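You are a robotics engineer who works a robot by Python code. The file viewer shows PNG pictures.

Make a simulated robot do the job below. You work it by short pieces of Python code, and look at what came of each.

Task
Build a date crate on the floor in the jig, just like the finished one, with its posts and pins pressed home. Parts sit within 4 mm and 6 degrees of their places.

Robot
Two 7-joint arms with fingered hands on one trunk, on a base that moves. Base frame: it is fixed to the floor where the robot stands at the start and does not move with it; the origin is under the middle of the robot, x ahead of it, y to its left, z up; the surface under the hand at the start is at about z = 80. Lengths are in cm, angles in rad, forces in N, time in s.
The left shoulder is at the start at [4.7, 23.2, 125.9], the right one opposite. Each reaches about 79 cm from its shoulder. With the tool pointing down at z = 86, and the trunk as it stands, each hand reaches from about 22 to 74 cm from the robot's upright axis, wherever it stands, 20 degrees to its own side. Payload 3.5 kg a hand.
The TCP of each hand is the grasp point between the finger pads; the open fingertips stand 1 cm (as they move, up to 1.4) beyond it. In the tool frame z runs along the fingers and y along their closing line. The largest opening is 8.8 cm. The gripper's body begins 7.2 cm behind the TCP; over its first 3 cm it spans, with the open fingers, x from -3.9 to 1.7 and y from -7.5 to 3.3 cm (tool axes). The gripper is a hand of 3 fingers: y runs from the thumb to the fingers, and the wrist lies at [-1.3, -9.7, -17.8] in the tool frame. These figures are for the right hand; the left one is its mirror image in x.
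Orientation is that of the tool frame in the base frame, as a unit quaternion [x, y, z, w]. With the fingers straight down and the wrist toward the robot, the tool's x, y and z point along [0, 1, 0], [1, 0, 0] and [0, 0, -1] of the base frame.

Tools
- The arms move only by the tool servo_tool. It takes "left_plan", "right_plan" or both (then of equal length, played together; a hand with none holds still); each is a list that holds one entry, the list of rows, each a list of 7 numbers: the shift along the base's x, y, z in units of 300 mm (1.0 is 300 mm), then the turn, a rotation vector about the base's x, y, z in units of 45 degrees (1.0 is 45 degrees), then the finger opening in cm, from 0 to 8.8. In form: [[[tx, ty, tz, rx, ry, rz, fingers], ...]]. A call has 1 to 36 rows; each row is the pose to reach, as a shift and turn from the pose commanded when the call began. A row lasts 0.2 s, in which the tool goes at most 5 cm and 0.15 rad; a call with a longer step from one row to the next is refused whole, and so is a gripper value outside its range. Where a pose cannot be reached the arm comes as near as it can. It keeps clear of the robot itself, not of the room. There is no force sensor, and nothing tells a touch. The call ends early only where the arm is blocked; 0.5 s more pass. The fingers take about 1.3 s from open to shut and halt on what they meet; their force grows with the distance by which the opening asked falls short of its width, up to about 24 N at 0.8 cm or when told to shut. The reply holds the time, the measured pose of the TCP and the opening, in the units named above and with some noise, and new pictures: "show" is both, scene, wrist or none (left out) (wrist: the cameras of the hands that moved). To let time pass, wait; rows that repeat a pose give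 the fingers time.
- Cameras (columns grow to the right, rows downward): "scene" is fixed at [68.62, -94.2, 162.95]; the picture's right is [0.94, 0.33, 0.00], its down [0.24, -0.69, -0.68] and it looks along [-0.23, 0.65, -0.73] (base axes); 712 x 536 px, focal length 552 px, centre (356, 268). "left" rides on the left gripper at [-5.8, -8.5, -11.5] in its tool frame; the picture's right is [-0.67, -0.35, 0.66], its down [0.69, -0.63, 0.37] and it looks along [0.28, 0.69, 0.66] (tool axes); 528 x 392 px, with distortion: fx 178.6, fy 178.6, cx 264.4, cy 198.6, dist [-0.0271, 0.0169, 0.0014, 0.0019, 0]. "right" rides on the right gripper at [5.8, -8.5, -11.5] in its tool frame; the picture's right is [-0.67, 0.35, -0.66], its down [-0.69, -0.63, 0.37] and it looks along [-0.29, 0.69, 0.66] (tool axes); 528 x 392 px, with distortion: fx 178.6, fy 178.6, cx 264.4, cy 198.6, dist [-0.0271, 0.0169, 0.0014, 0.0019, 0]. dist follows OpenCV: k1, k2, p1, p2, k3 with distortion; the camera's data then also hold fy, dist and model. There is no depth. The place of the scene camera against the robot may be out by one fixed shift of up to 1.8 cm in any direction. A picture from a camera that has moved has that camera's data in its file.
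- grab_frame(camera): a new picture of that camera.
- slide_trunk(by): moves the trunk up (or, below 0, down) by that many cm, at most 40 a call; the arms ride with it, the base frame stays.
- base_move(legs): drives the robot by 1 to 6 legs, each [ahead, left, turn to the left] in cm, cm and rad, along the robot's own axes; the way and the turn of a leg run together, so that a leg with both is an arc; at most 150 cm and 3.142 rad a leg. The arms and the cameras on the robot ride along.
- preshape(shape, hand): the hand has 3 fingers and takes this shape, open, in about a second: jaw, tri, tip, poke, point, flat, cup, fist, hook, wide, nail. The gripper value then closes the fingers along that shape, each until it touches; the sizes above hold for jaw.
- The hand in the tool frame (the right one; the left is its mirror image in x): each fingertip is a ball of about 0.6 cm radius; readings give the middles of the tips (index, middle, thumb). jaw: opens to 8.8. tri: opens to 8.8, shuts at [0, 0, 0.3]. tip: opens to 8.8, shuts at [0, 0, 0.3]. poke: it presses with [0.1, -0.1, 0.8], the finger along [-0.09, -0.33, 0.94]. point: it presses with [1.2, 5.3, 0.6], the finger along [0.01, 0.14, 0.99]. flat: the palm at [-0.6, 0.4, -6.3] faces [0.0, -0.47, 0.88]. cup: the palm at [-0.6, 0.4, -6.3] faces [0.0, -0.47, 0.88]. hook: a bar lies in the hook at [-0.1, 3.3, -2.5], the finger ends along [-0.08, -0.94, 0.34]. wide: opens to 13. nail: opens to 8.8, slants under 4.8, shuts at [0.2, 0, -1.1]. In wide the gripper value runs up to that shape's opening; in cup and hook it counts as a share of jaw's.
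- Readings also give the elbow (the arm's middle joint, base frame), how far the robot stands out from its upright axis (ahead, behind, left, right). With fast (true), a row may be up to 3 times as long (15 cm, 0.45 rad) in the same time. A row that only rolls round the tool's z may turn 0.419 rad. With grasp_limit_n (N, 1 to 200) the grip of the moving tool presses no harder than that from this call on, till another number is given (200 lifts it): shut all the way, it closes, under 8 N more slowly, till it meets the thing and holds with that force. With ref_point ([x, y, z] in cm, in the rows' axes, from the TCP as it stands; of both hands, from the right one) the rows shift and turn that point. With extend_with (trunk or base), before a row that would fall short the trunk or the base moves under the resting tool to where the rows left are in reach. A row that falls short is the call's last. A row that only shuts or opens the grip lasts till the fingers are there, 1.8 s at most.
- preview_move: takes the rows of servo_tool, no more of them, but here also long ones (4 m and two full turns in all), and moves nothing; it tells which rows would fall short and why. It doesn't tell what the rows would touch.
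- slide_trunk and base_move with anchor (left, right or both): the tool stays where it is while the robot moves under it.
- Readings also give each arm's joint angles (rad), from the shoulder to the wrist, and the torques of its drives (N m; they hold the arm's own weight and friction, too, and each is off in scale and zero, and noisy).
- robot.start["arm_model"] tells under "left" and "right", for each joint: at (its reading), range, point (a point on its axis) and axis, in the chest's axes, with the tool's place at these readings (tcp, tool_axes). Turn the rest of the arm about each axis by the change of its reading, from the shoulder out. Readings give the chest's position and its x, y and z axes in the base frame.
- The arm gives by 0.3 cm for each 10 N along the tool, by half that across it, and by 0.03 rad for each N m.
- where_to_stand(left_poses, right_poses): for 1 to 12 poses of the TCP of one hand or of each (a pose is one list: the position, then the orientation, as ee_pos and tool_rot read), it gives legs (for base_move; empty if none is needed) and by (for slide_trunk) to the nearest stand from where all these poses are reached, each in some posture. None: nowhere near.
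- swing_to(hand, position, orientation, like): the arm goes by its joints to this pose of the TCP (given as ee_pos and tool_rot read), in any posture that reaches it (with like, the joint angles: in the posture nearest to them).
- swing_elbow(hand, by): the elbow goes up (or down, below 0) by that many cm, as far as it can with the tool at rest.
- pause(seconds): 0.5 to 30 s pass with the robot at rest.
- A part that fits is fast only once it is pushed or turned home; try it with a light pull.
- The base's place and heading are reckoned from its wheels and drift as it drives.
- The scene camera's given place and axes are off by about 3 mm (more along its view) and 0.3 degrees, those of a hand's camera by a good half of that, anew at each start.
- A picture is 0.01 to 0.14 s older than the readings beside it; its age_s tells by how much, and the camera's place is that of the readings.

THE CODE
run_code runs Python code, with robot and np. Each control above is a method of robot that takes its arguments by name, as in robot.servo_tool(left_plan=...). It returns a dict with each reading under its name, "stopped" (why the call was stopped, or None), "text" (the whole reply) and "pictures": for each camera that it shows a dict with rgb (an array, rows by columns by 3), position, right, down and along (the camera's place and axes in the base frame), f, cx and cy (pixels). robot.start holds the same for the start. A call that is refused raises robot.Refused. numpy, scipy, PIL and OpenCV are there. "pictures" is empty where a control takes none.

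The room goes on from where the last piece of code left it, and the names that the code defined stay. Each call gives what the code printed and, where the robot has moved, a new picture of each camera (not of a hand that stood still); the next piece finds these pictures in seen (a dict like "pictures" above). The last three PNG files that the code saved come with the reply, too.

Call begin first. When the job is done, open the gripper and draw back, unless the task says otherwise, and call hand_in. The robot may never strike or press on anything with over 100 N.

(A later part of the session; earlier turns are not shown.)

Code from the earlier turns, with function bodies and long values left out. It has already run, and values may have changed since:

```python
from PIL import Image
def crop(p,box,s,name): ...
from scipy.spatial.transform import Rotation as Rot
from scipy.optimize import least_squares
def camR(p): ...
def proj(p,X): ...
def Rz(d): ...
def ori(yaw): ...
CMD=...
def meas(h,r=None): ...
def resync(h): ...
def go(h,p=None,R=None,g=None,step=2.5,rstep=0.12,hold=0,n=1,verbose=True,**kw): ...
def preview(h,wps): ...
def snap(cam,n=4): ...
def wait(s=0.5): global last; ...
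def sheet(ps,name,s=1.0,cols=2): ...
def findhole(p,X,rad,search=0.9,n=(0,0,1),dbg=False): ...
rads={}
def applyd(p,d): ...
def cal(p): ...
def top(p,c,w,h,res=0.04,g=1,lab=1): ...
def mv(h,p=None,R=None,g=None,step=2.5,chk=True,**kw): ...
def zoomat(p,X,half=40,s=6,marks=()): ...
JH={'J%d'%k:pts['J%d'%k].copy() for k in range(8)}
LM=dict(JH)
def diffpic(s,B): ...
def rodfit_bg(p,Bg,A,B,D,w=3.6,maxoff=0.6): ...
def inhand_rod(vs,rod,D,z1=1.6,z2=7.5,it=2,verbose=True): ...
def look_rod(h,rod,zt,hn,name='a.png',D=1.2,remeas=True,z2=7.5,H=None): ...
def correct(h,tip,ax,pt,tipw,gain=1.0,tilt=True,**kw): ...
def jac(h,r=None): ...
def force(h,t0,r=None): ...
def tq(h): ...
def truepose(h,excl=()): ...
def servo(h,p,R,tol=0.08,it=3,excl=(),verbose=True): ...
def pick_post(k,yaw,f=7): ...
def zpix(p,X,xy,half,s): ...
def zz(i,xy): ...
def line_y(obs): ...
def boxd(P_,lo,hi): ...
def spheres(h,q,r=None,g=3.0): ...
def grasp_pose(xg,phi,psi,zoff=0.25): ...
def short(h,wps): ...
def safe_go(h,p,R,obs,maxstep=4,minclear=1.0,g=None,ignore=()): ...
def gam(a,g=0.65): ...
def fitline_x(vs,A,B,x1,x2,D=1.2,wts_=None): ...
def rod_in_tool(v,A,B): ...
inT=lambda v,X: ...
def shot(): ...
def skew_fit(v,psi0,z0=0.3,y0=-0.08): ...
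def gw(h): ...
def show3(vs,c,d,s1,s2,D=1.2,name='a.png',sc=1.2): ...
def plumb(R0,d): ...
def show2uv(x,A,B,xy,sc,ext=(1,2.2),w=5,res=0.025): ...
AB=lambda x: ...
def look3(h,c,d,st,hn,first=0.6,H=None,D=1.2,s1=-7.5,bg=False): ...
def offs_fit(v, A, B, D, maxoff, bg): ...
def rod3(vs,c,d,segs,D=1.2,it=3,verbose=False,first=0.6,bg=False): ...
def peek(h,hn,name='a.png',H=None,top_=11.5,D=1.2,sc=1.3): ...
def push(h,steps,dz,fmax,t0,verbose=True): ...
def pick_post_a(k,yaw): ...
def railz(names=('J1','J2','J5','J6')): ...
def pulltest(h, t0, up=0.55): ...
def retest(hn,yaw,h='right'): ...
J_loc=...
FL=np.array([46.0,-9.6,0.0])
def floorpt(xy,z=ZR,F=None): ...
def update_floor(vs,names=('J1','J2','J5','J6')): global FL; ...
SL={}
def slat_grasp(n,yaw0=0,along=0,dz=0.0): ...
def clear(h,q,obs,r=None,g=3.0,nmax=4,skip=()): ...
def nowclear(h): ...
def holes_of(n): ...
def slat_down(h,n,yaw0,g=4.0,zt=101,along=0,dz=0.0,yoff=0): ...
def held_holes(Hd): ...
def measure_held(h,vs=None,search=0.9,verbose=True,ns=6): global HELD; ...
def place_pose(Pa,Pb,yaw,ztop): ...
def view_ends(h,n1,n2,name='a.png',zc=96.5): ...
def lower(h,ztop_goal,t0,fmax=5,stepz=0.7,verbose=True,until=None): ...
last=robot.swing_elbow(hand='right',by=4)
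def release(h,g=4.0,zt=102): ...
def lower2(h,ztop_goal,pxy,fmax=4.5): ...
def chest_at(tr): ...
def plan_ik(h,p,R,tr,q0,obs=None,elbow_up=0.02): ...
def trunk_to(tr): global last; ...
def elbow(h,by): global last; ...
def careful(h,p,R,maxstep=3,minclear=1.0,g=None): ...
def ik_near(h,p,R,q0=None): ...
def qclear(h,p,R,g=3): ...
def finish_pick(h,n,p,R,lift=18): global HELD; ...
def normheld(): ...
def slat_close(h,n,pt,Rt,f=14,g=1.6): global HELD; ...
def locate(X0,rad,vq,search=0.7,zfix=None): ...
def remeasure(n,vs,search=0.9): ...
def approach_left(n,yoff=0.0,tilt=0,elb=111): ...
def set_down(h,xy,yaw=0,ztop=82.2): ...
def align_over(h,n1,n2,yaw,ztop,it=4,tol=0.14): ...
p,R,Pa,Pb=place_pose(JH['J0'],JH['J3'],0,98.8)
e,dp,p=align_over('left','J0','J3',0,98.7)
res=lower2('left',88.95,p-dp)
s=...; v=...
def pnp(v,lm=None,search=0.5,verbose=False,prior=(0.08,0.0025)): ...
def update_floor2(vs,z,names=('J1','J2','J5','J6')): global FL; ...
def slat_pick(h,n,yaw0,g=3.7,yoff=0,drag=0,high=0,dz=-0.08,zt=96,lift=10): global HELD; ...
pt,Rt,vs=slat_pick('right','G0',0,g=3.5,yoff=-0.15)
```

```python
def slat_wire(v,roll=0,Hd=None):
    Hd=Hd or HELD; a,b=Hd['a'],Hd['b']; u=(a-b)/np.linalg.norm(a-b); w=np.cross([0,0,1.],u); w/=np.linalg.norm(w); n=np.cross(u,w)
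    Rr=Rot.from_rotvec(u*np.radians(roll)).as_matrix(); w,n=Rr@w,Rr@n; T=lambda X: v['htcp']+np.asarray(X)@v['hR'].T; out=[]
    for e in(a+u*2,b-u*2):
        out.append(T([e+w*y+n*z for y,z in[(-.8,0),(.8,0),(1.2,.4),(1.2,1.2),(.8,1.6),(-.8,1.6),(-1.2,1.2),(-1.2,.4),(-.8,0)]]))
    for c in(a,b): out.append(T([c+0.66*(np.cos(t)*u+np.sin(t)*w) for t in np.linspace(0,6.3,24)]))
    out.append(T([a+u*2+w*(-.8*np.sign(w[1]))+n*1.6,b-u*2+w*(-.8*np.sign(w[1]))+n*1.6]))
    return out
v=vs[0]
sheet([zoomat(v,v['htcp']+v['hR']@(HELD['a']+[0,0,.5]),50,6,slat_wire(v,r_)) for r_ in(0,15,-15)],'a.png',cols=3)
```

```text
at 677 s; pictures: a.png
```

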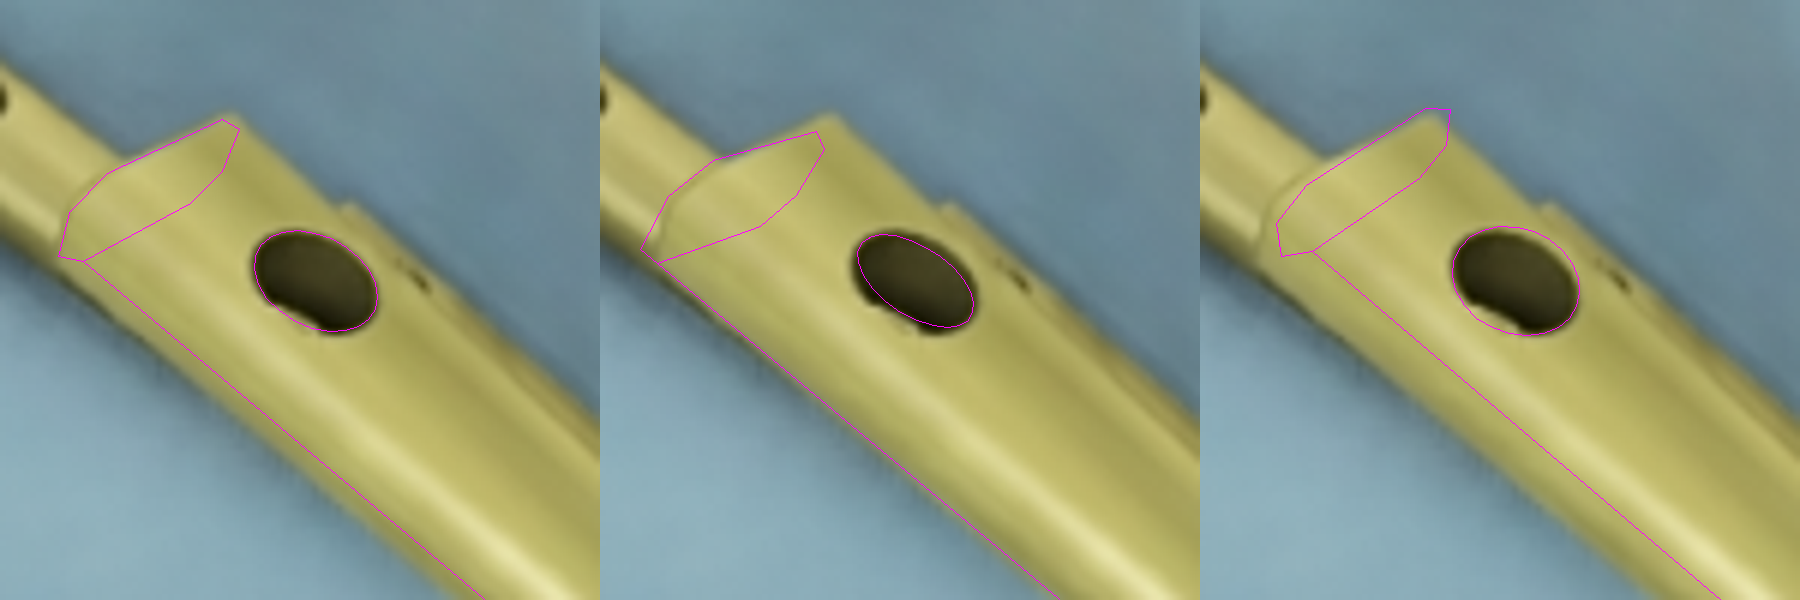

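```python
for k in holes_of('G1')+holes_of('G2'): LM.pop(k)
def place_green(n1,n2,ztop):
    h='right'; p,R,Pa,Pb=place_pose(JH[n1],JH[n2],90,98.8); resync(h)
    mv(h,[*CMD[h]['p'][:2],102],step=3,verbose=False); mv(h,[p[0],-34,103],ori(75),step=3.5,verbose=False)
    mv(h,p+[0,0,4],R,step=3.5,verbose=False); mv(h,p,R,step=1.2,verbose=False)
    if last[h+'_elbow'][2]<111 and n1=='J0': elbow(h,float(113-last[h+'_elbow'][2]))
    print(nowclear(h),qclear(h,p+[0,0,ztop-98.8],R))
    e,dp,p=align_over(h,n1,n2,90,98.7); view_ends(h,n1,n2,name='b.png')
    if e<0.26:
        res=lower2(h,ztop,p-dp)
        if res=='seated': release(h)
        return res
    return ('misaligned',e,dp,p)
print(place_green('J0','J4',90.57))
```

```text
[(7.1, 'fing', 'J0'), (7.3, 'fing', 'J4'), (7.4, 'thumb', 'J0')] (0.0, 0.88, [(4.1, 'body', 'J4'), (6.1, 'body', 'J0'), (6.2, 'thenar', 'J0')])
seen [('right', 0), ('right', 1), ('scene', 1)] res 0.08 a [ 8.49  0.03 -0.73] b [-8.51  0.44 -0.78] 2.04
  ea [-0.01  0.13 -0.05] eb [-0.01 -0.23  0.  ] tries 3
STUCK 97.85:1.1 97.32:1.2 96.76:0.3 96.30:0.8 95.79:0.3 94.55:0.4 93.37:0.9 92.11:1.3 90.89:0.1 90.61:-0.0 90.52:-0.1 90.29:2.9 90.22:7.4 F [-1.38 -2.12  7.39]
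STUCK
at 699 s; pictures: scene, right, b.png
```

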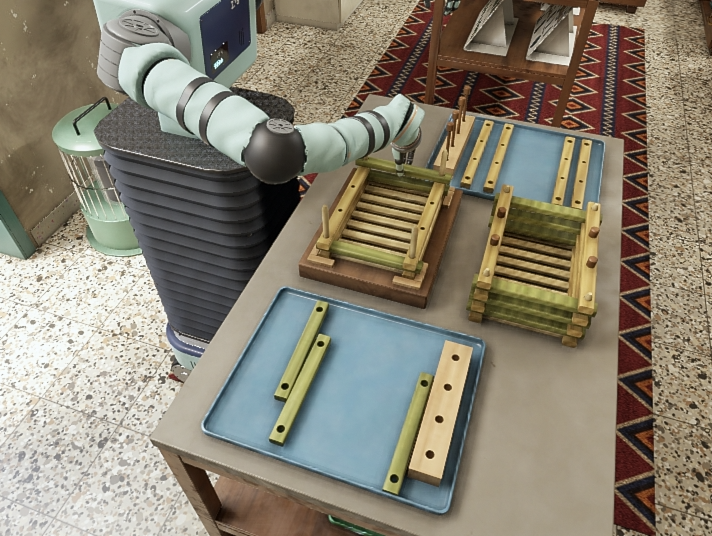

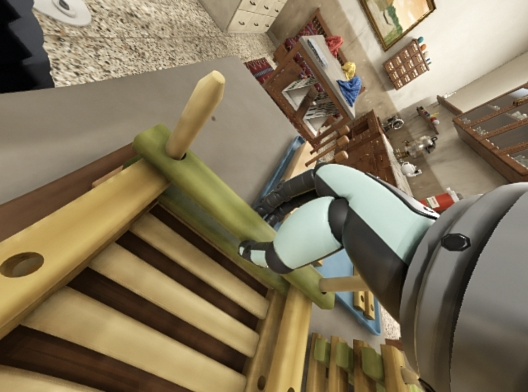

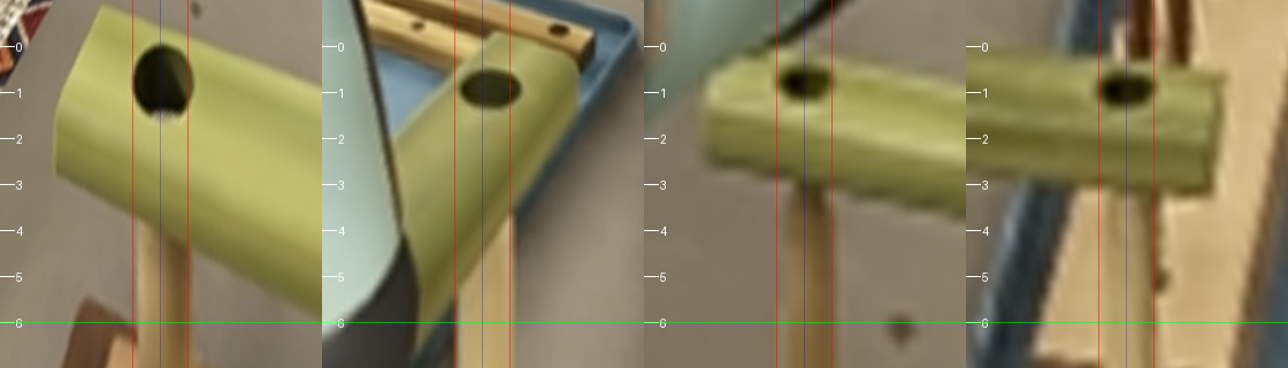

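```python
release('right')
def lower2(h,ztop_goal,pxy,fmax=4.0):
    go(h,CMD[h]['p']+[0,0,-0.3],step=0.3,verbose=False); t0=tq(h); log=[]
    while True:
        pt,Rt=meas(h); zt=(pt+Rt@((HELD['a']+HELD['b'])/2))[2]; rem=zt-ztop_goal
        if rem<-0.7: res='past'; break
        dz=min(0.5 if zt>96 else 1.2,max(rem-0.1,0.25))
        cor=np.clip((pxy[:2]-pt[:2])*0.3,-0.06,0.06)
        go(h,CMD[h]['p']+[cor[0],cor[1],-dz],step=0.45,verbose=False); F=force(h,t0); pt,Rt=meas(h); zt=(pt+Rt@((HELD['a']+HELD['b'])/2))[2]
        log.append('%.2f:%.1f'%(zt,F[2]))
        if F[2]>(fmax if rem<1.5 else fmax+1.5) or last['stopped']: res='seated' if zt-ztop_goal<0.35 else 'STUCK'; break
        if nowclear(h)[0][0]<1.0: res='CLOSE'; print(nowclear(h)); break
    print(res,' '.join(log),'F',F); return res
mv('right',[48,-30,104],ori(50),step=3.5,verbose=False); mv('right',[48,-52,95],ori(0),step=3.5,verbose=False); wait(0.5)
v=snap('right',4); 
for n in('G1','G2'): remeasure(n,[s_ for s_ in [v]],search=1.3)
mv('right',[52,-40,108],ori(0),step=3.5,verbose=False); s=snap('scene',8); v=snap('right',4)
for n in('G1','G2','G5'): remeasure(n,[s,v],search=1.3)
print(SL['G1'],SL['G2'])
Image.fromarray(top(s,[51,-46,82.0],46,40,0.05,g=1,lab=2)).save('a.png')
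```

```text
right at [ 45.89   2.34 102.25] err [0.   0.18 0.25] rot err deg [0.19 0.3  0.4 ] grip 3.97 t 703.3
G1 not seen
G2 moved [-0.07 -0.02] [-0.07 -0.02] n 2 res 0.02
G1 moved [ 0.23 -0.03] [ 0.83 -0.02] n 4 res 0.02
G2 moved [0.04 0.03] [0.04 0.03] n 4 res 0.02
G5 moved [-0.04  0.  ] [-0.01 -0.01] n 3 res 0.01
(array([ 40.64, -33.89,  82.14]), array([ 41.26, -50.88,  82.14])) (array([ 43.7 , -41.02,  82.12]), array([ 43.73, -58.02,  82.14]))
at 711 s; pictures: scene, right, a.png
```

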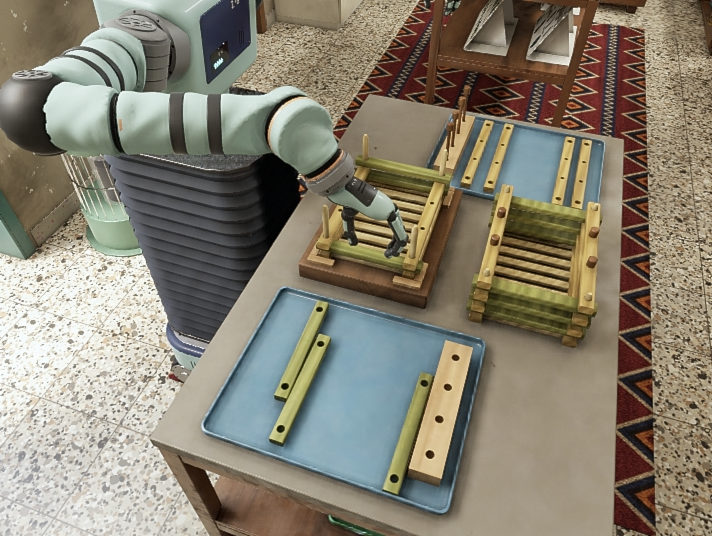

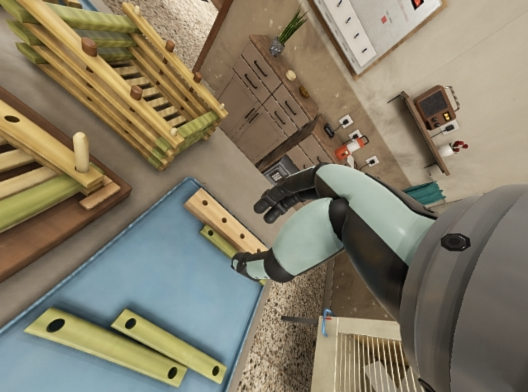

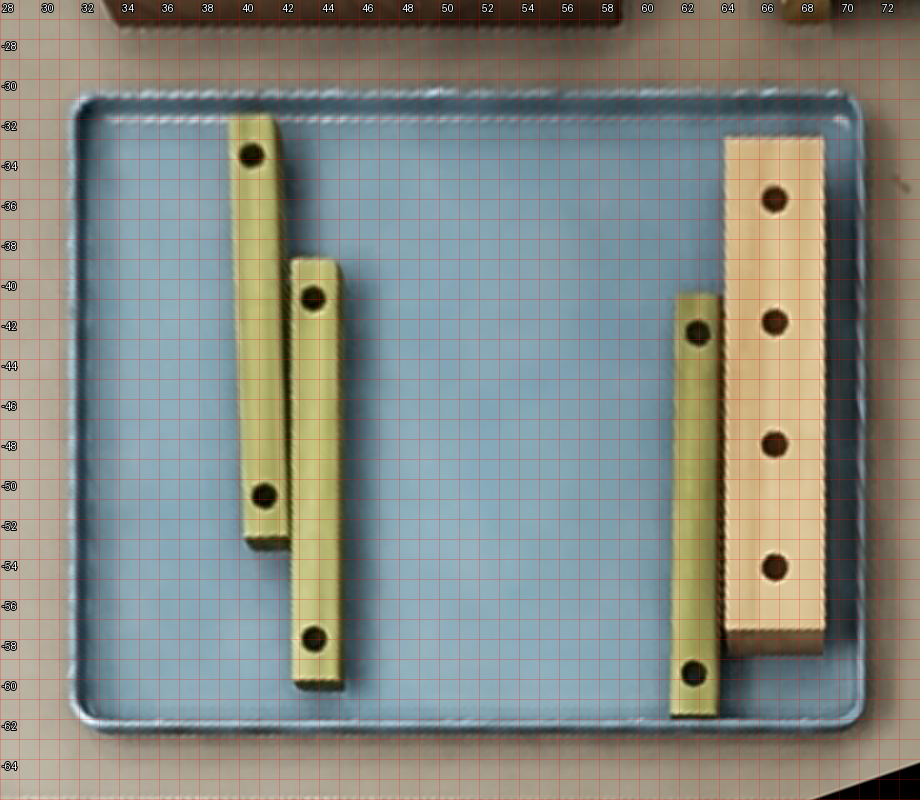

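```python
def slide_slat(h,n,along,d,yaw0=0,g=3.8,zt=90,turn=0):
    pt,Rt=slat_down(h,n,yaw0,g=g,zt=zt,along=along,dz=0.05); slat_close(h,n,pt,Rt,f=200,g=1.7)
    go(h,CMD[h]['p']+np.array(d,float),Rz(turn)@CMD[h]['R'],step=0.9,hold=1,verbose=False); pt,Rt=meas(h); z=SL[n][0][2]
    a,b=pt+Rt@HELD['a'],pt+Rt@HELD['b']; a[2]=b[2]=z; SL[n]=(a,b)
    go(h,g=g,n=3,verbose=False); go(h,CMD[h]['p']+[0,0,8],step=1.5,verbose=False)
    remeasure(n,[snap('scene',6),snap(h,4)],search=1.5)
slide_slat('right','G2',6.3,[6,1.5,0])
pt,Rt,vs=slat_pick('right','G2',0,g=3.8,zt=90)
```

```text
servo err [ 0.13  0.15 -0.12] [ 0.24 -0.28  0.07]
servo err [0.1  0.05 0.19] [ 0.31 -0.1   0.27]
[(5.4, 'body', 'table'), (9.4, 'cam', 'table'), (10.0, 'flange', 'table')]
(2.12, [[0.66, 1.59, 0.36], [-0.72, 1.42, 0.32], [0.01, -1.59, 0.19]])
G2 moved [0.03 0.29] [-0.14  0.29] n 3 res 0.03
servo err [ 0.23 -0.1   0.12] [-0.24 -0.16 -0.13]
servo err [0.17 0.16 0.05] [-0.24 -0.45  0.02]
[(5.3, 'body', 'table'), (9.2, 'cam', 'table'), (9.4, 'fing', 'postblock')]
(2.24, [[0.64, 1.62, 0.19], [-0.82, 1.57, 0.33], [0.05, -1.48, 0.19]])
seen [('right', 0), ('scene', 0), ('scene', 1)] res 0.19 a [ 8.33  0.29 -0.4 ] b [-8.66 -0.24 -0.01] 2.02
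at 734 s; pictures: scene, right
```

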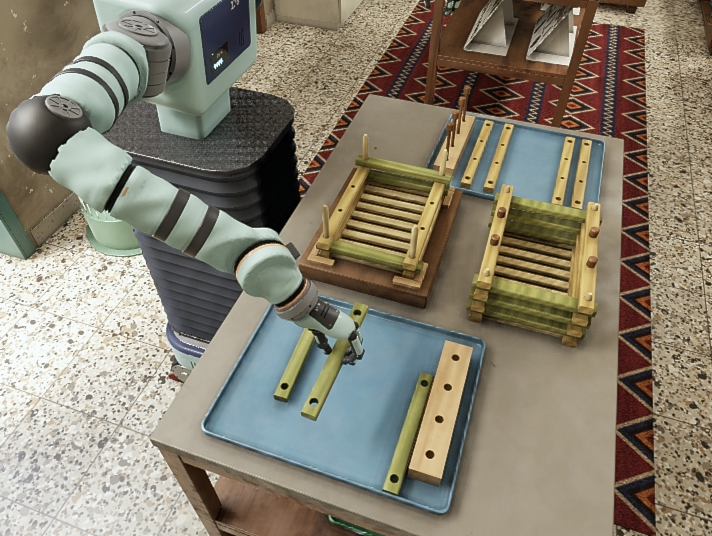

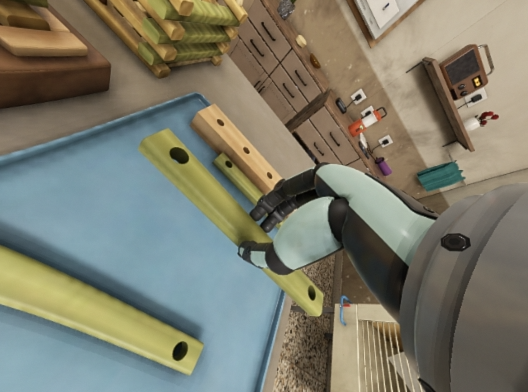

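```python
go('right',hold=8,verbose=False); pt,Rt,vs=measure_held('right',search=1.3)
zc=(HELD['a'][2]+HELD['b'][2])/2; print(zc)
if zc>-0.35:
    set_down('right',(49.5,-47),0,ztop=82.14)
    pt,Rt,vs=slat_pick('right','G2',0,g=3.8,zt=86,dz=-0.22)
```

```text
seen [('right', 0), ('right', 1), ('scene', 0), ('scene', 1)] res 0.9 a [ 8.4   0.34 -0.32] b [-8.57 -0.32  0.43] 2.02
0.05500819022111014
right [ 49.65 -46.9   83.46] elbow [18.98, -51.06, 120.0] [(7.2, 'body', 'table'), (10.6, 'fing', 'postblock'), (10.9, 'cam', 'table')]
set down [ 49.66 -38.32  82.88] [ 49.69 -55.32  82.79] [-2.82  1.07  2.82]
G2 moved [-0.27 -0.09] [ 0.21 -0.09] n 3 res 0.04
servo err [0.16 0.03 0.22] [ 0.03 -0.04  0.02]
servo err [ 0.03 -0.03  0.05] [-0.09 -0.27  0.16]
[(5.3, 'body', 'table'), (9.2, 'cam', 'table'), (9.3, 'fing', 'postblock')]
(1.87, [[0.68, 1.43, 0.34], [-0.76, 1.56, 0.27], [0.03, -1.58, 0.28]])
seen [('right', 0), ('right', 1), ('scene', 0), ('scene', 1)] res 0.95 a [ 8.58 -0.39 -0.68] b [-8.41  0.04 -0.6 ] 1.89
at 751 s; pictures: scene, right
```

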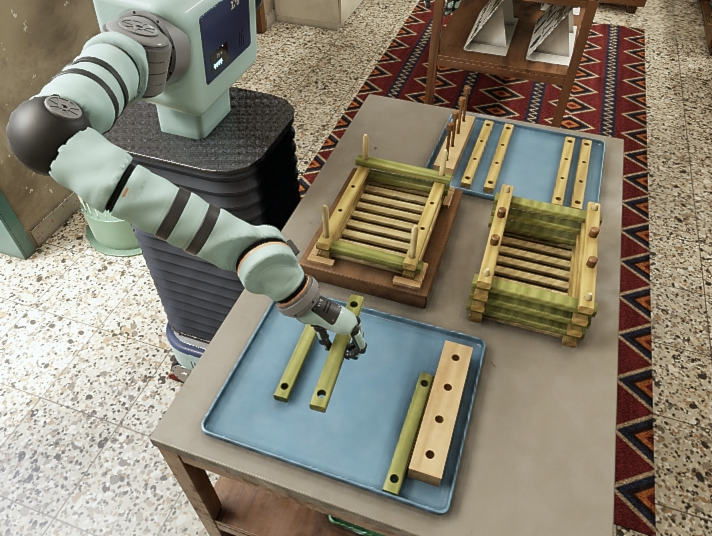

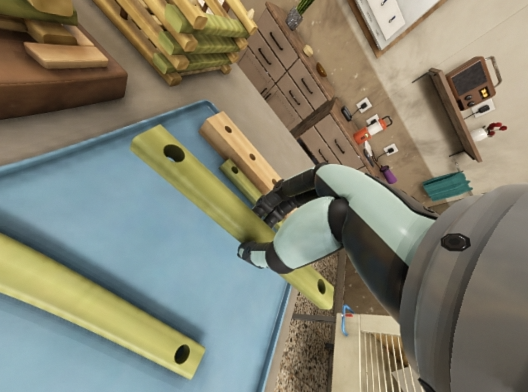

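```python
def rollview(v,rolls=(0,-10,-20),name='a.png',end='a'):
    sheet([zoomat(v,v['htcp']+v['hR']@(HELD[end]+[0,0,.5]),50,6,slat_wire(v,r_)) for r_ in rolls],name,cols=len(rolls))
go('right',hold=6,verbose=False); pt,Rt,vs=measure_held('right'); print(gw('right'))
rollview(vs[0])
```

```text
seen [('right', 0), ('right', 1), ('scene', 0), ('scene', 1)] res 0.88 a [ 8.59 -0.23 -0.51] b [-8.4  -0.1  -0.69] 1.75
(1.75, [[0.75, 1.68, 0.39], [-0.65, 1.63, 0.36], [0.0, -1.72, 0.34]])
at 753 s; pictures: scene, a.png
```

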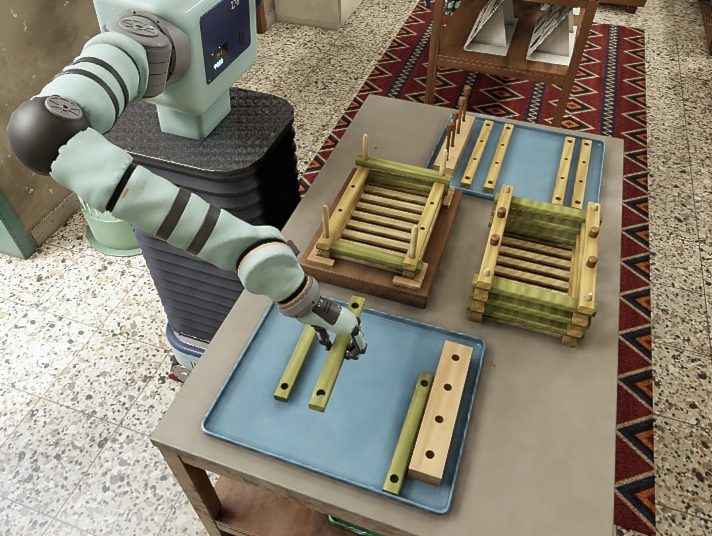

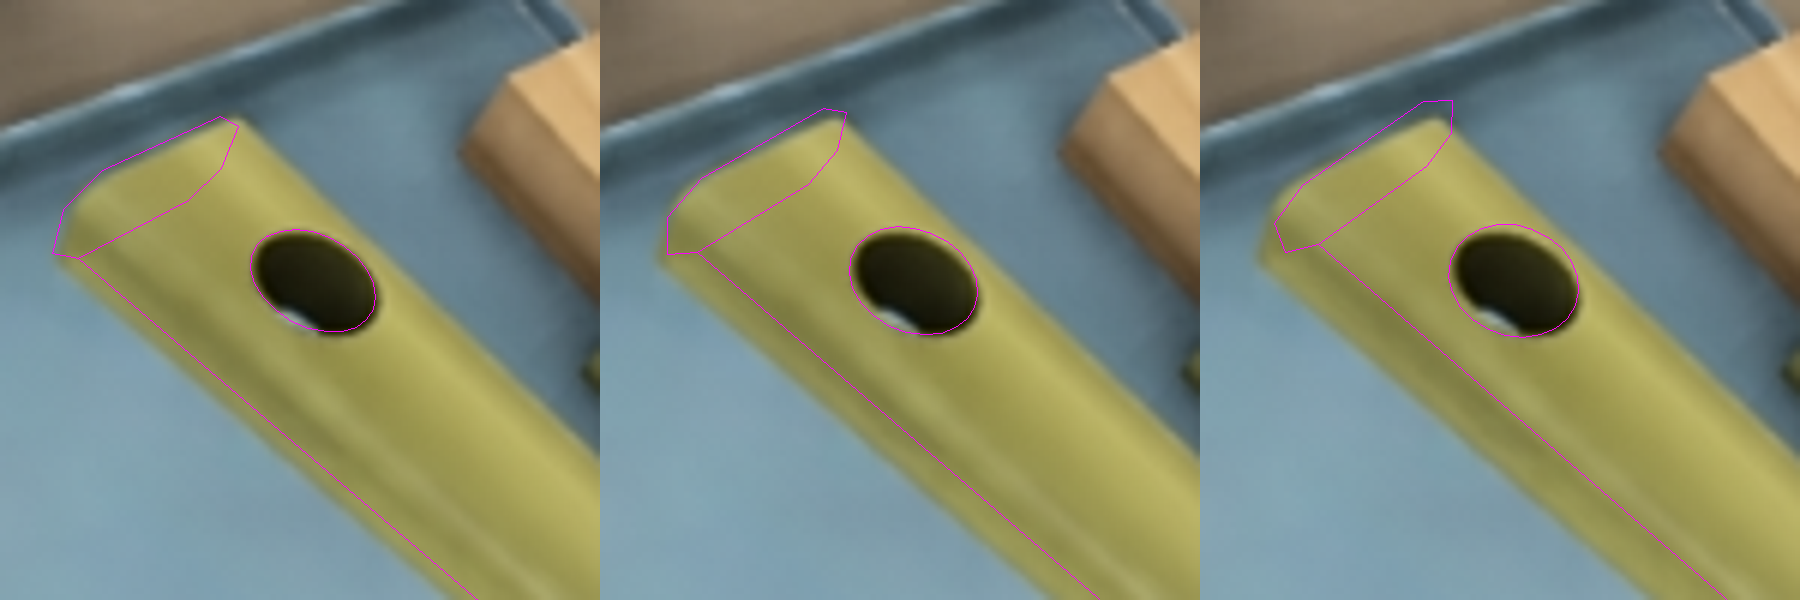

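```python
print(meas('right') if 'meas' in globals() else None)
print(HELD)
```

```text
(array([ 49.69, -47.24,  91.66]), array([[-0.03,  1.  ,  0.  ],
       [ 1.  ,  0.03, -0.  ],
       [-0.  ,  0.  , -1.  ]]))
{'n': 'G2', 'a': array([ 8.59, -0.23, -0.51]), 'b': array([-8.4 , -0.1 , -0.69])}
at 753 s; pictures: none, as the robot has not moved
```

```python
print(place_green('J3','J7',90.57))
```

```text
[(7.1, 'fing', 'J3'), (7.2, 'thumb', 'J3'), (7.6, 'fing', 'J7')] (0.0, 0.33, [(4.0, 'body', 'J7'), (6.1, 'body', 'J3'), (6.1, 'thenar', 'J3')])
seen [('right', 0), ('right', 1), ('scene', 0), ('scene', 1)] res 0.54 a [ 8.3  -0.06 -0.67] b [-8.7   0.16 -0.48] 1.79
  ea [0.07 0.03 0.02] eb [ 0.07  0.03 -0.06] tries 2
seated 97.81:0.7 97.25:-1.0 96.92:-0.3 96.30:-0.9 95.78:-0.9 94.65:-1.0 93.43:-0.2 92.43:-2.3 91.14:-2.6 90.57:-1.9 90.41:-0.4 90.28:3.0 90.07:2.3 89.83:4.1 F [-1.07  1.66  4.06]
right at [ 45.97 -21.88 101.83] err [-0.02  0.12 -0.17] rot err deg [-0.26 -0.01  0.22] grip 3.68 t 780.0
seated
at 780 s; pictures: scene, right, b.png
```

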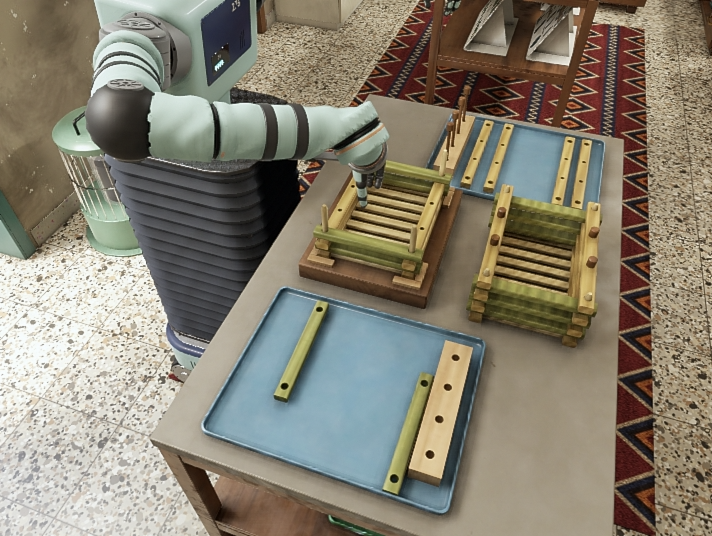

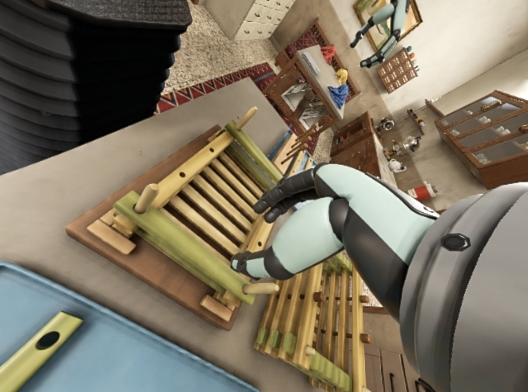

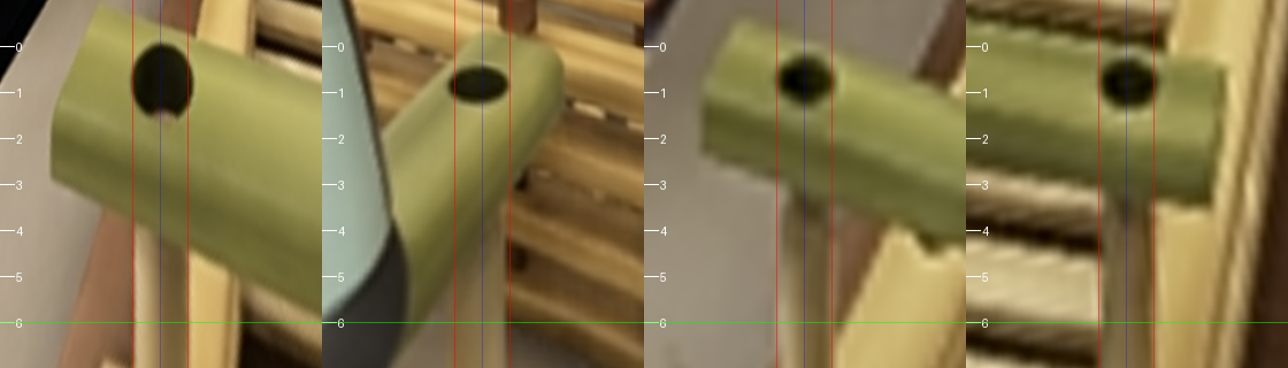

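```python
resync('right'); mv('right',[46,-34,103],ori(60),step=3.5,verbose=False); mv('right',[57,-54,97],ori(0),step=3.5)
for n in ['Y4','Y5','Y1']:
    p,R,yaw=slat_grasp(n,0,dz=-0.15)
    for tr in [-0.4,-3,-6,-10,-14]:
        for dzz in (0,18):
            q,e,m,c,el=plan_ik('left',p+[0,0,dzz],R,tr,np.array(last['left_joint angles']))
            print(n,tr,dzz,e,m,c,el)
print(last['left_joint angles'],last['left_elbow'])
```

```text
right at [ 57.07 -53.85  97.02] err [0.07 0.15 0.02] rot err deg [-0.41 -0.41 -0.32] grip 3.68 t 784.3
Y4 -0.4 0 0.0 0.44 [(3.2, 'forearm', 'pin2'), (3.3, 'forearm', 'pin3')] [ 42.89  35.35 102.4 ]
Y4 -0.4 18 0.0 0.29 [(5.9, 'upperarm', 'table'), (7.1, 'upperarm', 'pin2')] [ 45.01  26.77 103.43]
Y4 -3 0 0.0 0.49 [(3.8, 'forearm', 'pin2'), (4.1, 'forearm', 'pin3')] [ 42.82  34.59 103.59]
Y4 -3 18 0.0 0.37 [(9.1, 'upperarm', 'pin2'), (9.3, 'forearm', 'pin2')] [ 44.1   28.04 105.28]
Y4 -6 0 0.0 0.56 [(4.1, 'forearm', 'pin2'), (4.8, 'forearm', 'pin3')] [ 42.65  33.44 104.37]
Y4 -6 18 0.0 0.34 [(10.9, 'upperarm', 'pin2'), (11.0, 'forearm', 'pin2')] [ 43.35  27.61 107.01]
Y4 -10 0 0.0 0.63 [(3.9, 'forearm', 'pin2'), (5.2, 'forearm', 'pin3')] [ 42.12  30.98 104.11]
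Y4 -10 18 0.3 0.17 [(13.8, 'forearm', 'pin1'), (13.8, 'forearm', 'pin2')] [ 42.08  25.2  109.81]
Y4 -14 0 0.6 0.17 [(3.4, 'forearm', 'pin2'), (3.5, 'forearm', 'pin1')] [ 40.97  25.25 102.73]
Y4 -14 18 1.0 0.16 [(15.7, 'forearm', 'pin1'), (15.7, 'forearm', 'pin2')] [ 40.74  25.13 112.07]
Y5 -0.4 0 0.0 0.54 [(0.7, 'forearm', 'pin2'), (1.9, 'forearm', 'pin3')] [45.99 31.2  98.81]
Y5 -0.4 18 3.1 0.16 [(6.0, 'upperarm', 'table'), (6.6, 'upperarm', 'pin1')] [ 45.35  24.98 103.1 ]
Y5 -3 0 0.0 0.52 [(0.8, 'forearm', 'pin2'), (2.7, 'forearm', 'pin3')] [45.8  29.71 98.91]
Y5 -3 18 3.0 0.16 [(8.5, 'upperarm', 'pin1'), (8.7, 'forearm', 'pin1')] [ 44.65  25.01 104.86]
Y5 -6 0 0.4 0.17 [(0.5, 'forearm', 'pin1'), (0.8, 'forearm', 'pin2')] [45.31 25.27 97.96]
Y5 -6 18 3.2 0.16 [(10.6, 'upperarm', 'pin1'), (10.7, 'forearm', 'pin1')] [ 43.7   25.03 106.8 ]
Y5 -10 0 2.3 0.16 [(2.1, 'forearm', 'pin1'), (2.2, 'forearm', 'pin2')] [ 43.09  25.18 100.29]
Y5 -10 18 3.8 0.16 [(13.0, 'forearm', 'pin1'), (13.1, 'forearm', 'pin2')] [ 42.25  25.04 109.19]
Y5 -14 0 4.3 0.16 [(3.3, 'forearm', 'pin1'), (3.3, 'forearm', 'pin2')] [ 40.97  25.12 102.65]
Y5 -14 18 4.6 0.16 [(15.0, 'forearm', 'pin1'), (15.0, 'forearm', 'pin2')] [ 40.84  25.05 111.51]
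Y1 -0.4 0 0.0 0.31 [(0.1, 'cam', 'pin1'), (0.3, 'wrist', 'pin2')] [ 33.11  46.3  102.4 ]
Y1 -0.4 18 0.0 0.29 [(6.3, 'upperarm', 'table'), (10.2, 'thumb', 'pin2')] [ 34.49  43.79 104.89]
Y1 -3 0 0.0 0.47 [(0.1, 'cam', 'pin1'), (0.3, 'wrist', 'pin2')] [ 33.14  45.62 105.28]
Y1 -3 18 0.0 0.44 [(9.9, 'upperarm', 'table'), (10.2, 'thumb', 'pin2')] [ 33.5   44.17 107.28]
Y1 -6 0 0.0 0.61 [(0.1, 'cam', 'pin1'), (0.3, 'wrist', 'pin2')] [ 33.37  44.93 107.68]
Y1 -6 18 0.0 0.65 [(10.2, 'thumb', 'pin2'), (10.5, 'thumb', 'pin1')] [ 32.78  44.45 109.53]
Y1 -10 0 0.0 0.72 [(0.1, 'cam', 'pin1'), (0.3, 'wrist', 'pin2')] [ 33.55  44.15 109.53]
Y1 -10 18 0.0 0.9 [(10.2, 'thumb', 'pin2'), (10.5, 'thumb', 'pin1')] [ 32.35  44.6  111.26]
Y1 -14 0 0.0 0.83 [(0.1, 'cam', 'pin1'), (0.3, 'wrist', 'pin2')] [ 33.45  43.4  110.47]
Y1 -14 18 0.0 0.92 [(10.2, 'thumb', 'pin2'), (10.5, 'thumb', 'pin1')] [ 32.12  44.5  111.87]
[1.925, 1.834, -1.676, 2.143, 1.953, -1.052, 0.67] [10.9, 51.63, 130.15]
at 784 s; pictures: scene, right
```

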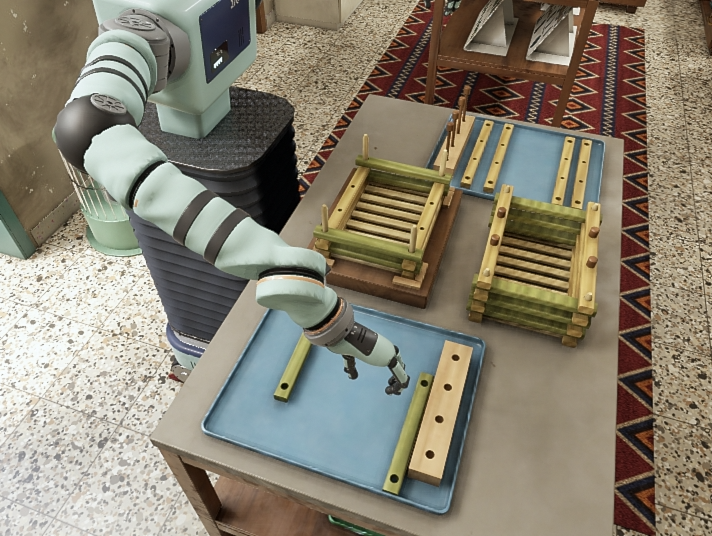

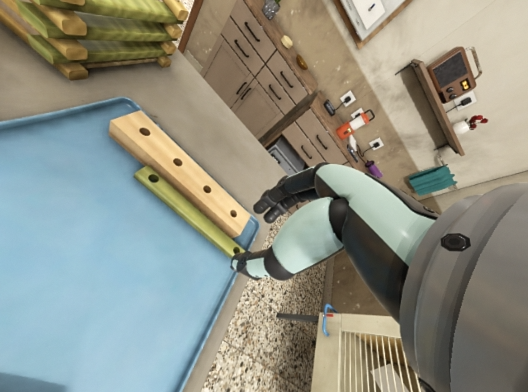

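```python
resync('left'); mv('left',[58,30,108],ori(0),g=3.7,step=3.5,verbose=False)
trunk_to(-16); print(nowclear('left'),nowclear('right')); trunk_to(-6); print(nowclear('left'),nowclear('right'),last['left_elbow'],last['right_elbow'])
remeasure('Y4',[snap('scene',6),snap('left',4)])
```

```text
trunk [-16.0, 29.4] [4.11, -0.15, 108.46]
[(15.1, 'thumb', 'pin2'), (15.5, 'thumb', 'pin3'), (16.5, 'thumb', 'pin1')] [(14.1, 'fing', 'postblock'), (17.8, 'thumb', 'postblock'), (19.1, 'body', 'postblock')]
trunk [-6.0, 39.4] [9.41, -0.17, 96.63]
[(14.1, 'upperarm', 'table'), (15.1, 'thumb', 'pin2'), (15.6, 'thumb', 'pin3')] [(13.7, 'upperarm', 'table'), (14.2, 'fing', 'postblock'), (15.4, 'upperarm', 'jig')] [27.72, 46.67, 111.39] [19.7, -51.72, 105.48]
Y4 moved [0.17 0.03] [0.04 0.03] n 8 res 0.06
at 791 s; pictures: scene, left
```

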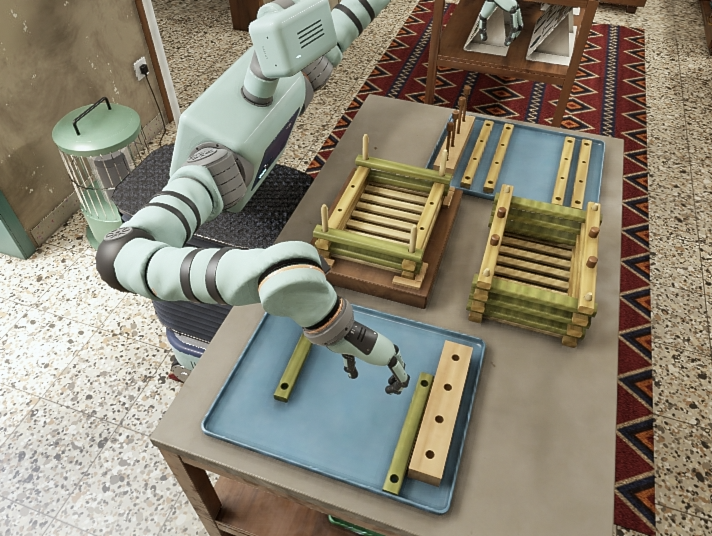

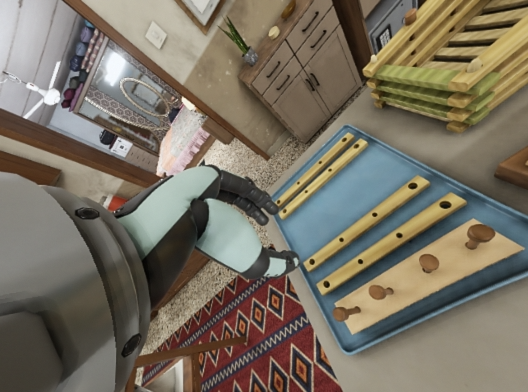

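```python
def approach_left(n,yoff=0.0,tilt=0,elb=111,dz=-0.15,zh=18):
    p,R,yaw=slat_grasp(n,0,dz=dz); p=p+R[:,1]*yoff
    if tilt: c=p+R@[0,0,0.28]; R=Rot.from_rotvec(R[:,0]*np.radians(-tilt)).as_matrix()@R; p=c-R@[0,0,0.28]
    careful('left',p+[0,0,zh],R)
    if last['left_elbow'][2]<elb-1: elbow('left',float(elb-last['left_elbow'][2]))
    careful('left',p+[0,0,3],R,maxstep=4); servo('left',p+[0,0,3],R,tol=0.15,it=1,excl=holes_of(n)); c=qclear('left',p,R); print(c); assert c[2][0][0]>1.0
    return p,R
go('left',g=3.45,verbose=False)
p,R=approach_left('Y4',yoff=-0.12,elb=109); print(p,gw('left'))
```

```text
left [79.89 25.5  99.62] elbow [42.93, 28.99, 107.52] [(11.5, 'forearm', 'pin2'), (11.5, 'upperarm', 'pin2'), (12.2, 'upperarm', 'pin3')]
elbow [42.28, 28.58, 108.56] None [2.269, 0.787, -1.576, 0.452, 2.18, -1.436, 0.553]
left [79.63 25.43 84.65] elbow [41.66, 35.05, 103.69] [(5.2, 'forearm', 'pin2'), (5.2, 'forearm', 'pin3'), (7.9, 'forearm', 'pin1')]
servo err [-0.    0.02 -0.01] [-0.34  0.27  0.35]
(0.0, 0.88, [(3.0, 'forearm', 'pin2'), (3.3, 'forearm', 'pin3'), (5.7, 'body', 'table')])
[79.79 25.29 81.58] (3.51, [[-0.77, 2.32, 0.36], [0.74, 2.25, 0.3], [0.0, -2.35, 0.22]])
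at 806 s; pictures: scene, left
```

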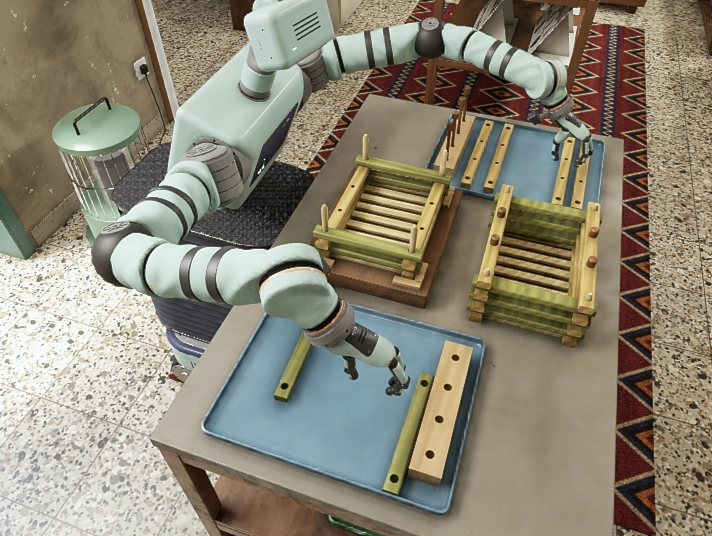

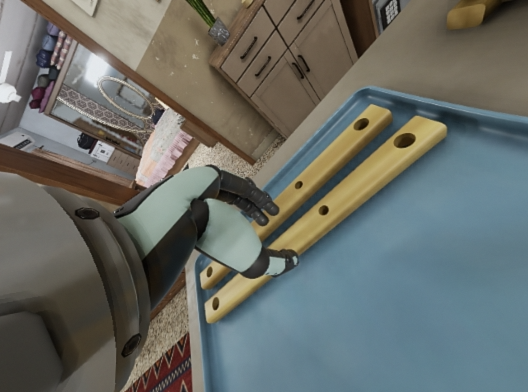

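```python
pt,Rt,vs=finish_pick('left','Y4',p,R,lift=18); print(pt,nowclear('left'),last['left_elbow'])
```

```text
servo err [-0.22 -0.05  0.65] [ 0.17 -0.82  0.28]
[(2.8, 'forearm', 'pin2'), (3.1, 'forearm', 'pin3'), (5.7, 'body', 'table')]
(2.04, [[-0.67, 1.33, 0.28], [0.69, 1.26, 0.17], [-0.14, -1.76, 0.31]])
seen [('left', 0), ('left', 1), ('left', 3), ('scene', 2), ('scene', 3)] res 0.78 a [11.91 -0.83  0.2 ] b [-12.03   0.67  -0.71] 1.95
[80.14 25.43 98.72] [(11.5, 'forearm', 'pin2'), (11.5, 'upperarm', 'pin2'), (11.9, 'forearm', 'pin1')] [43.49, 26.9, 107.72]
at 815 s; pictures: scene, left
```

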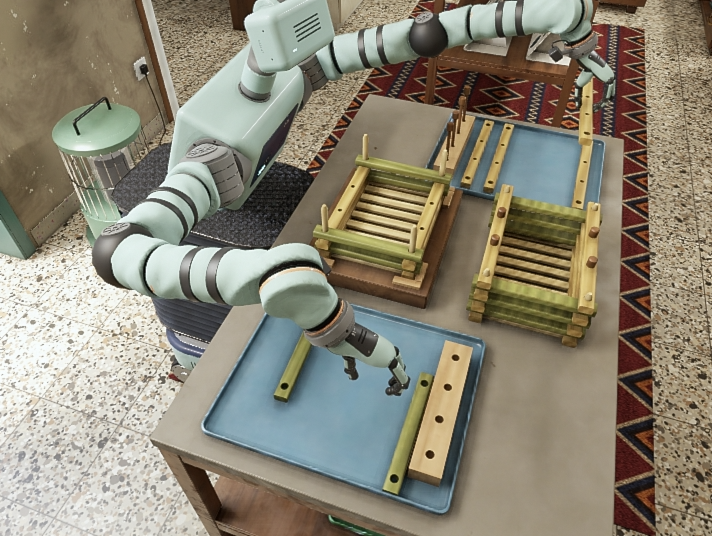

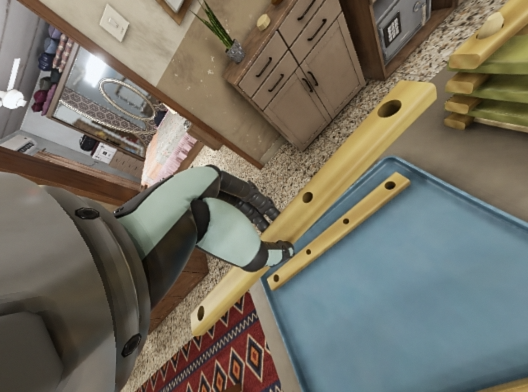

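```python
pt,Rt,vs=measure_held('left'); 
remeasure('Y5',[snap('scene',6)])
set_down('left',(73.5,25.8),yaw=0)
print(SL['Y4'])
```

```text
seen [('left', 0), ('left', 1), ('left', 3), ('scene', 1), ('scene', 2), ('scene', 3)] res 0.79 a [11.9  -0.84  0.19] b [-12.03   0.69  -0.71] 1.95
Y5 moved [0.34 0.14] [0.17 0.15] n 3 res 0.02
left [73.15 25.96 83.04] elbow [38.23, 40.76, 105.71] [(4.3, 'forearm', 'pin2'), (4.5, 'forearm', 'pin3'), (6.2, 'wrist', 'pin2')]
set down [73.18 37.73 82.07] [73.11 13.73 82.13] [1.94 0.42 4.2 ]
Y4 moved [-0.39  0.16] [0.02 0.16] n 7 res 0.04
(array([72.79, 37.88, 82.2 ]), array([73.13, 13.89, 82.2 ]))
at 826 s; pictures: scene, left
```

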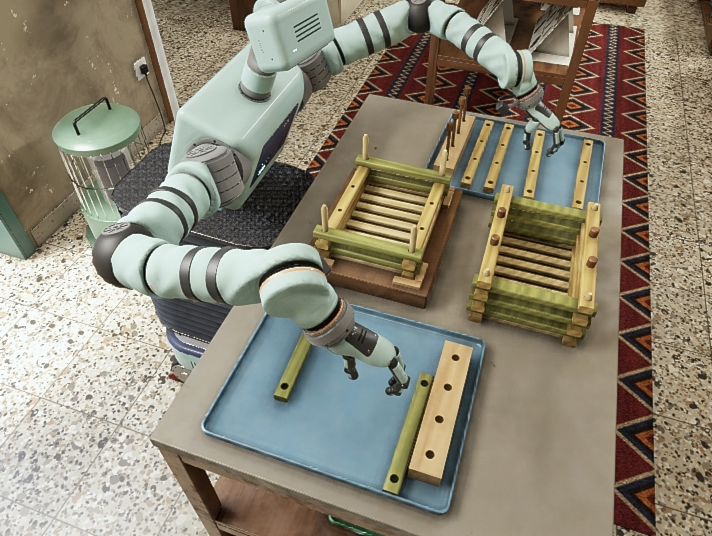

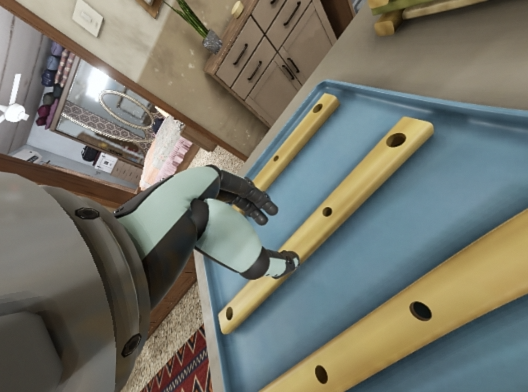

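```python
h='left'; p,R,yaw=slat_grasp('Y4',0,dz=-0.15)
careful(h,p+[0,0,3],R); servo(h,p+[0,0,3],R,tol=0.15,it=1,excl=holes_of('Y4')); print(qclear(h,p,R))
pt,Rt,vs=finish_pick('left','Y4',p,R,lift=21); print(pt,nowclear('left'),last['left_elbow'])
```

```text
left [72.6  25.91 84.38] elbow [37.58, 40.83, 106.35] [(5.3, 'forearm', 'pin2'), (5.5, 'forearm', 'pin3'), (6.5, 'wrist', 'pin2')]
servo err [-0.21  0.01  0.04] [0.42 0.31 0.02]
(0.0, 0.78, [(3.3, 'forearm', 'pin2'), (3.6, 'forearm', 'pin3'), (5.6, 'body', 'table')])
servo err [-0.07 -0.07 -0.04] [0.3  0.22 0.02]
[(3.1, 'forearm', 'pin2'), (3.4, 'forearm', 'pin3'), (5.3, 'wrist', 'pin2')]
(1.97, [[-0.8, 1.49, 0.27], [0.66, 1.42, 0.27], [-0.02, -1.55, 0.25]])
seen [('left', 0), ('left', 1), ('left', 3), ('scene', 0), ('scene', 1), ('scene', 2), ('scene', 3)] res 1.21 a [11.81 -0.31 -0.61] b [-12.18   0.08  -0.94] 1.94
[ 72.73  26.15 102.51] [(15.4, 'upperarm', 'table'), (17.9, 'forearm', 'pin3'), (18.1, 'forearm', 'pin2')] [36.86, 37.82, 112.2]
at 834 s; pictures: scene, left
```

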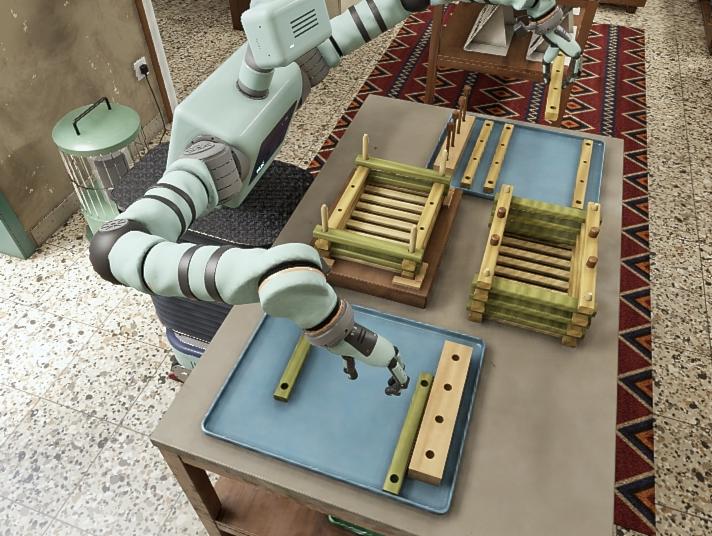

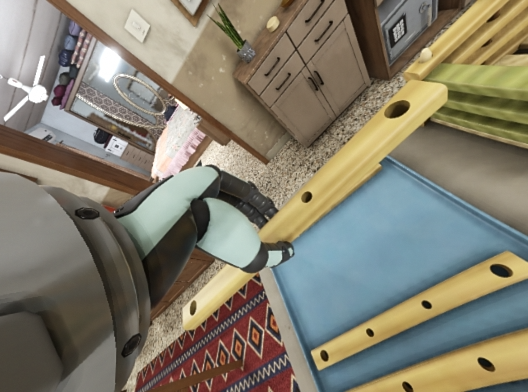

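```python
h='left'
mv(h,[66,22,104],step=3,verbose=False); trunk_to(-14)
p,R,Pa,Pb=place_pose(JH['J4'],JH['J7'],0,98.8); resync(h)
print(qclear(h,p,R),qclear(h,p+[0,0,92.17-98.8],R))
careful(h,[p[0],p[1],104],R,maxstep=8); careful(h,p,R,maxstep=3)
print(qclear(h,p+[0,0,92.17-98.8],R))
e,dp,p=align_over(h,'J4','J7',0,98.7); view_ends(h,'J4','J7',name='b.png'); print(e,dp,p)
```

```text
trunk [-14.0, 31.5] [5.44, -0.13, 105.63]
(0.0, 0.49, [(8.9, 'fing', 'sample'), (10.4, 'fing', 'J4'), (10.8, 'body', 'J4')]) (0.0, 0.61, [(6.4, 'fing', 'sample'), (7.7, 'body', 'J4'), (8.8, 'cam', 'J3')])
left [ 54.75  -9.43 104.17] elbow [33.91, 18.61, 125.86] [(12.8, 'fing', 'J4'), (13.4, 'fing', 'J7'), (13.4, 'thumb', 'J4')]
left [54.59 -9.34 98.  ] elbow [35.8, 18.09, 124.35] [(9.5, 'fing', 'sample'), (9.7, 'fing', 'J4'), (10.4, 'body', 'J4')]
(0.0, 0.61, [(6.4, 'fing', 'sample'), (7.7, 'body', 'J4'), (8.8, 'cam', 'J3')])
seen [('left', 0), ('left', 1), ('left', 3), ('scene', 1), ('scene', 2), ('scene', 3)] res 0.43 a [12.11 -0.1  -0.75] b [-11.89  -0.    -0.9 ] 1.97
  ea [-0.03 -0.03 -0.08] eb [ 0.02 -0.03 -0.21] tries 2
0.04554335645715901 [-0.03 -0.08 -0.09] [54.41 -9.67 98.19]
at 848 s; pictures: scene, left, b.png
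```

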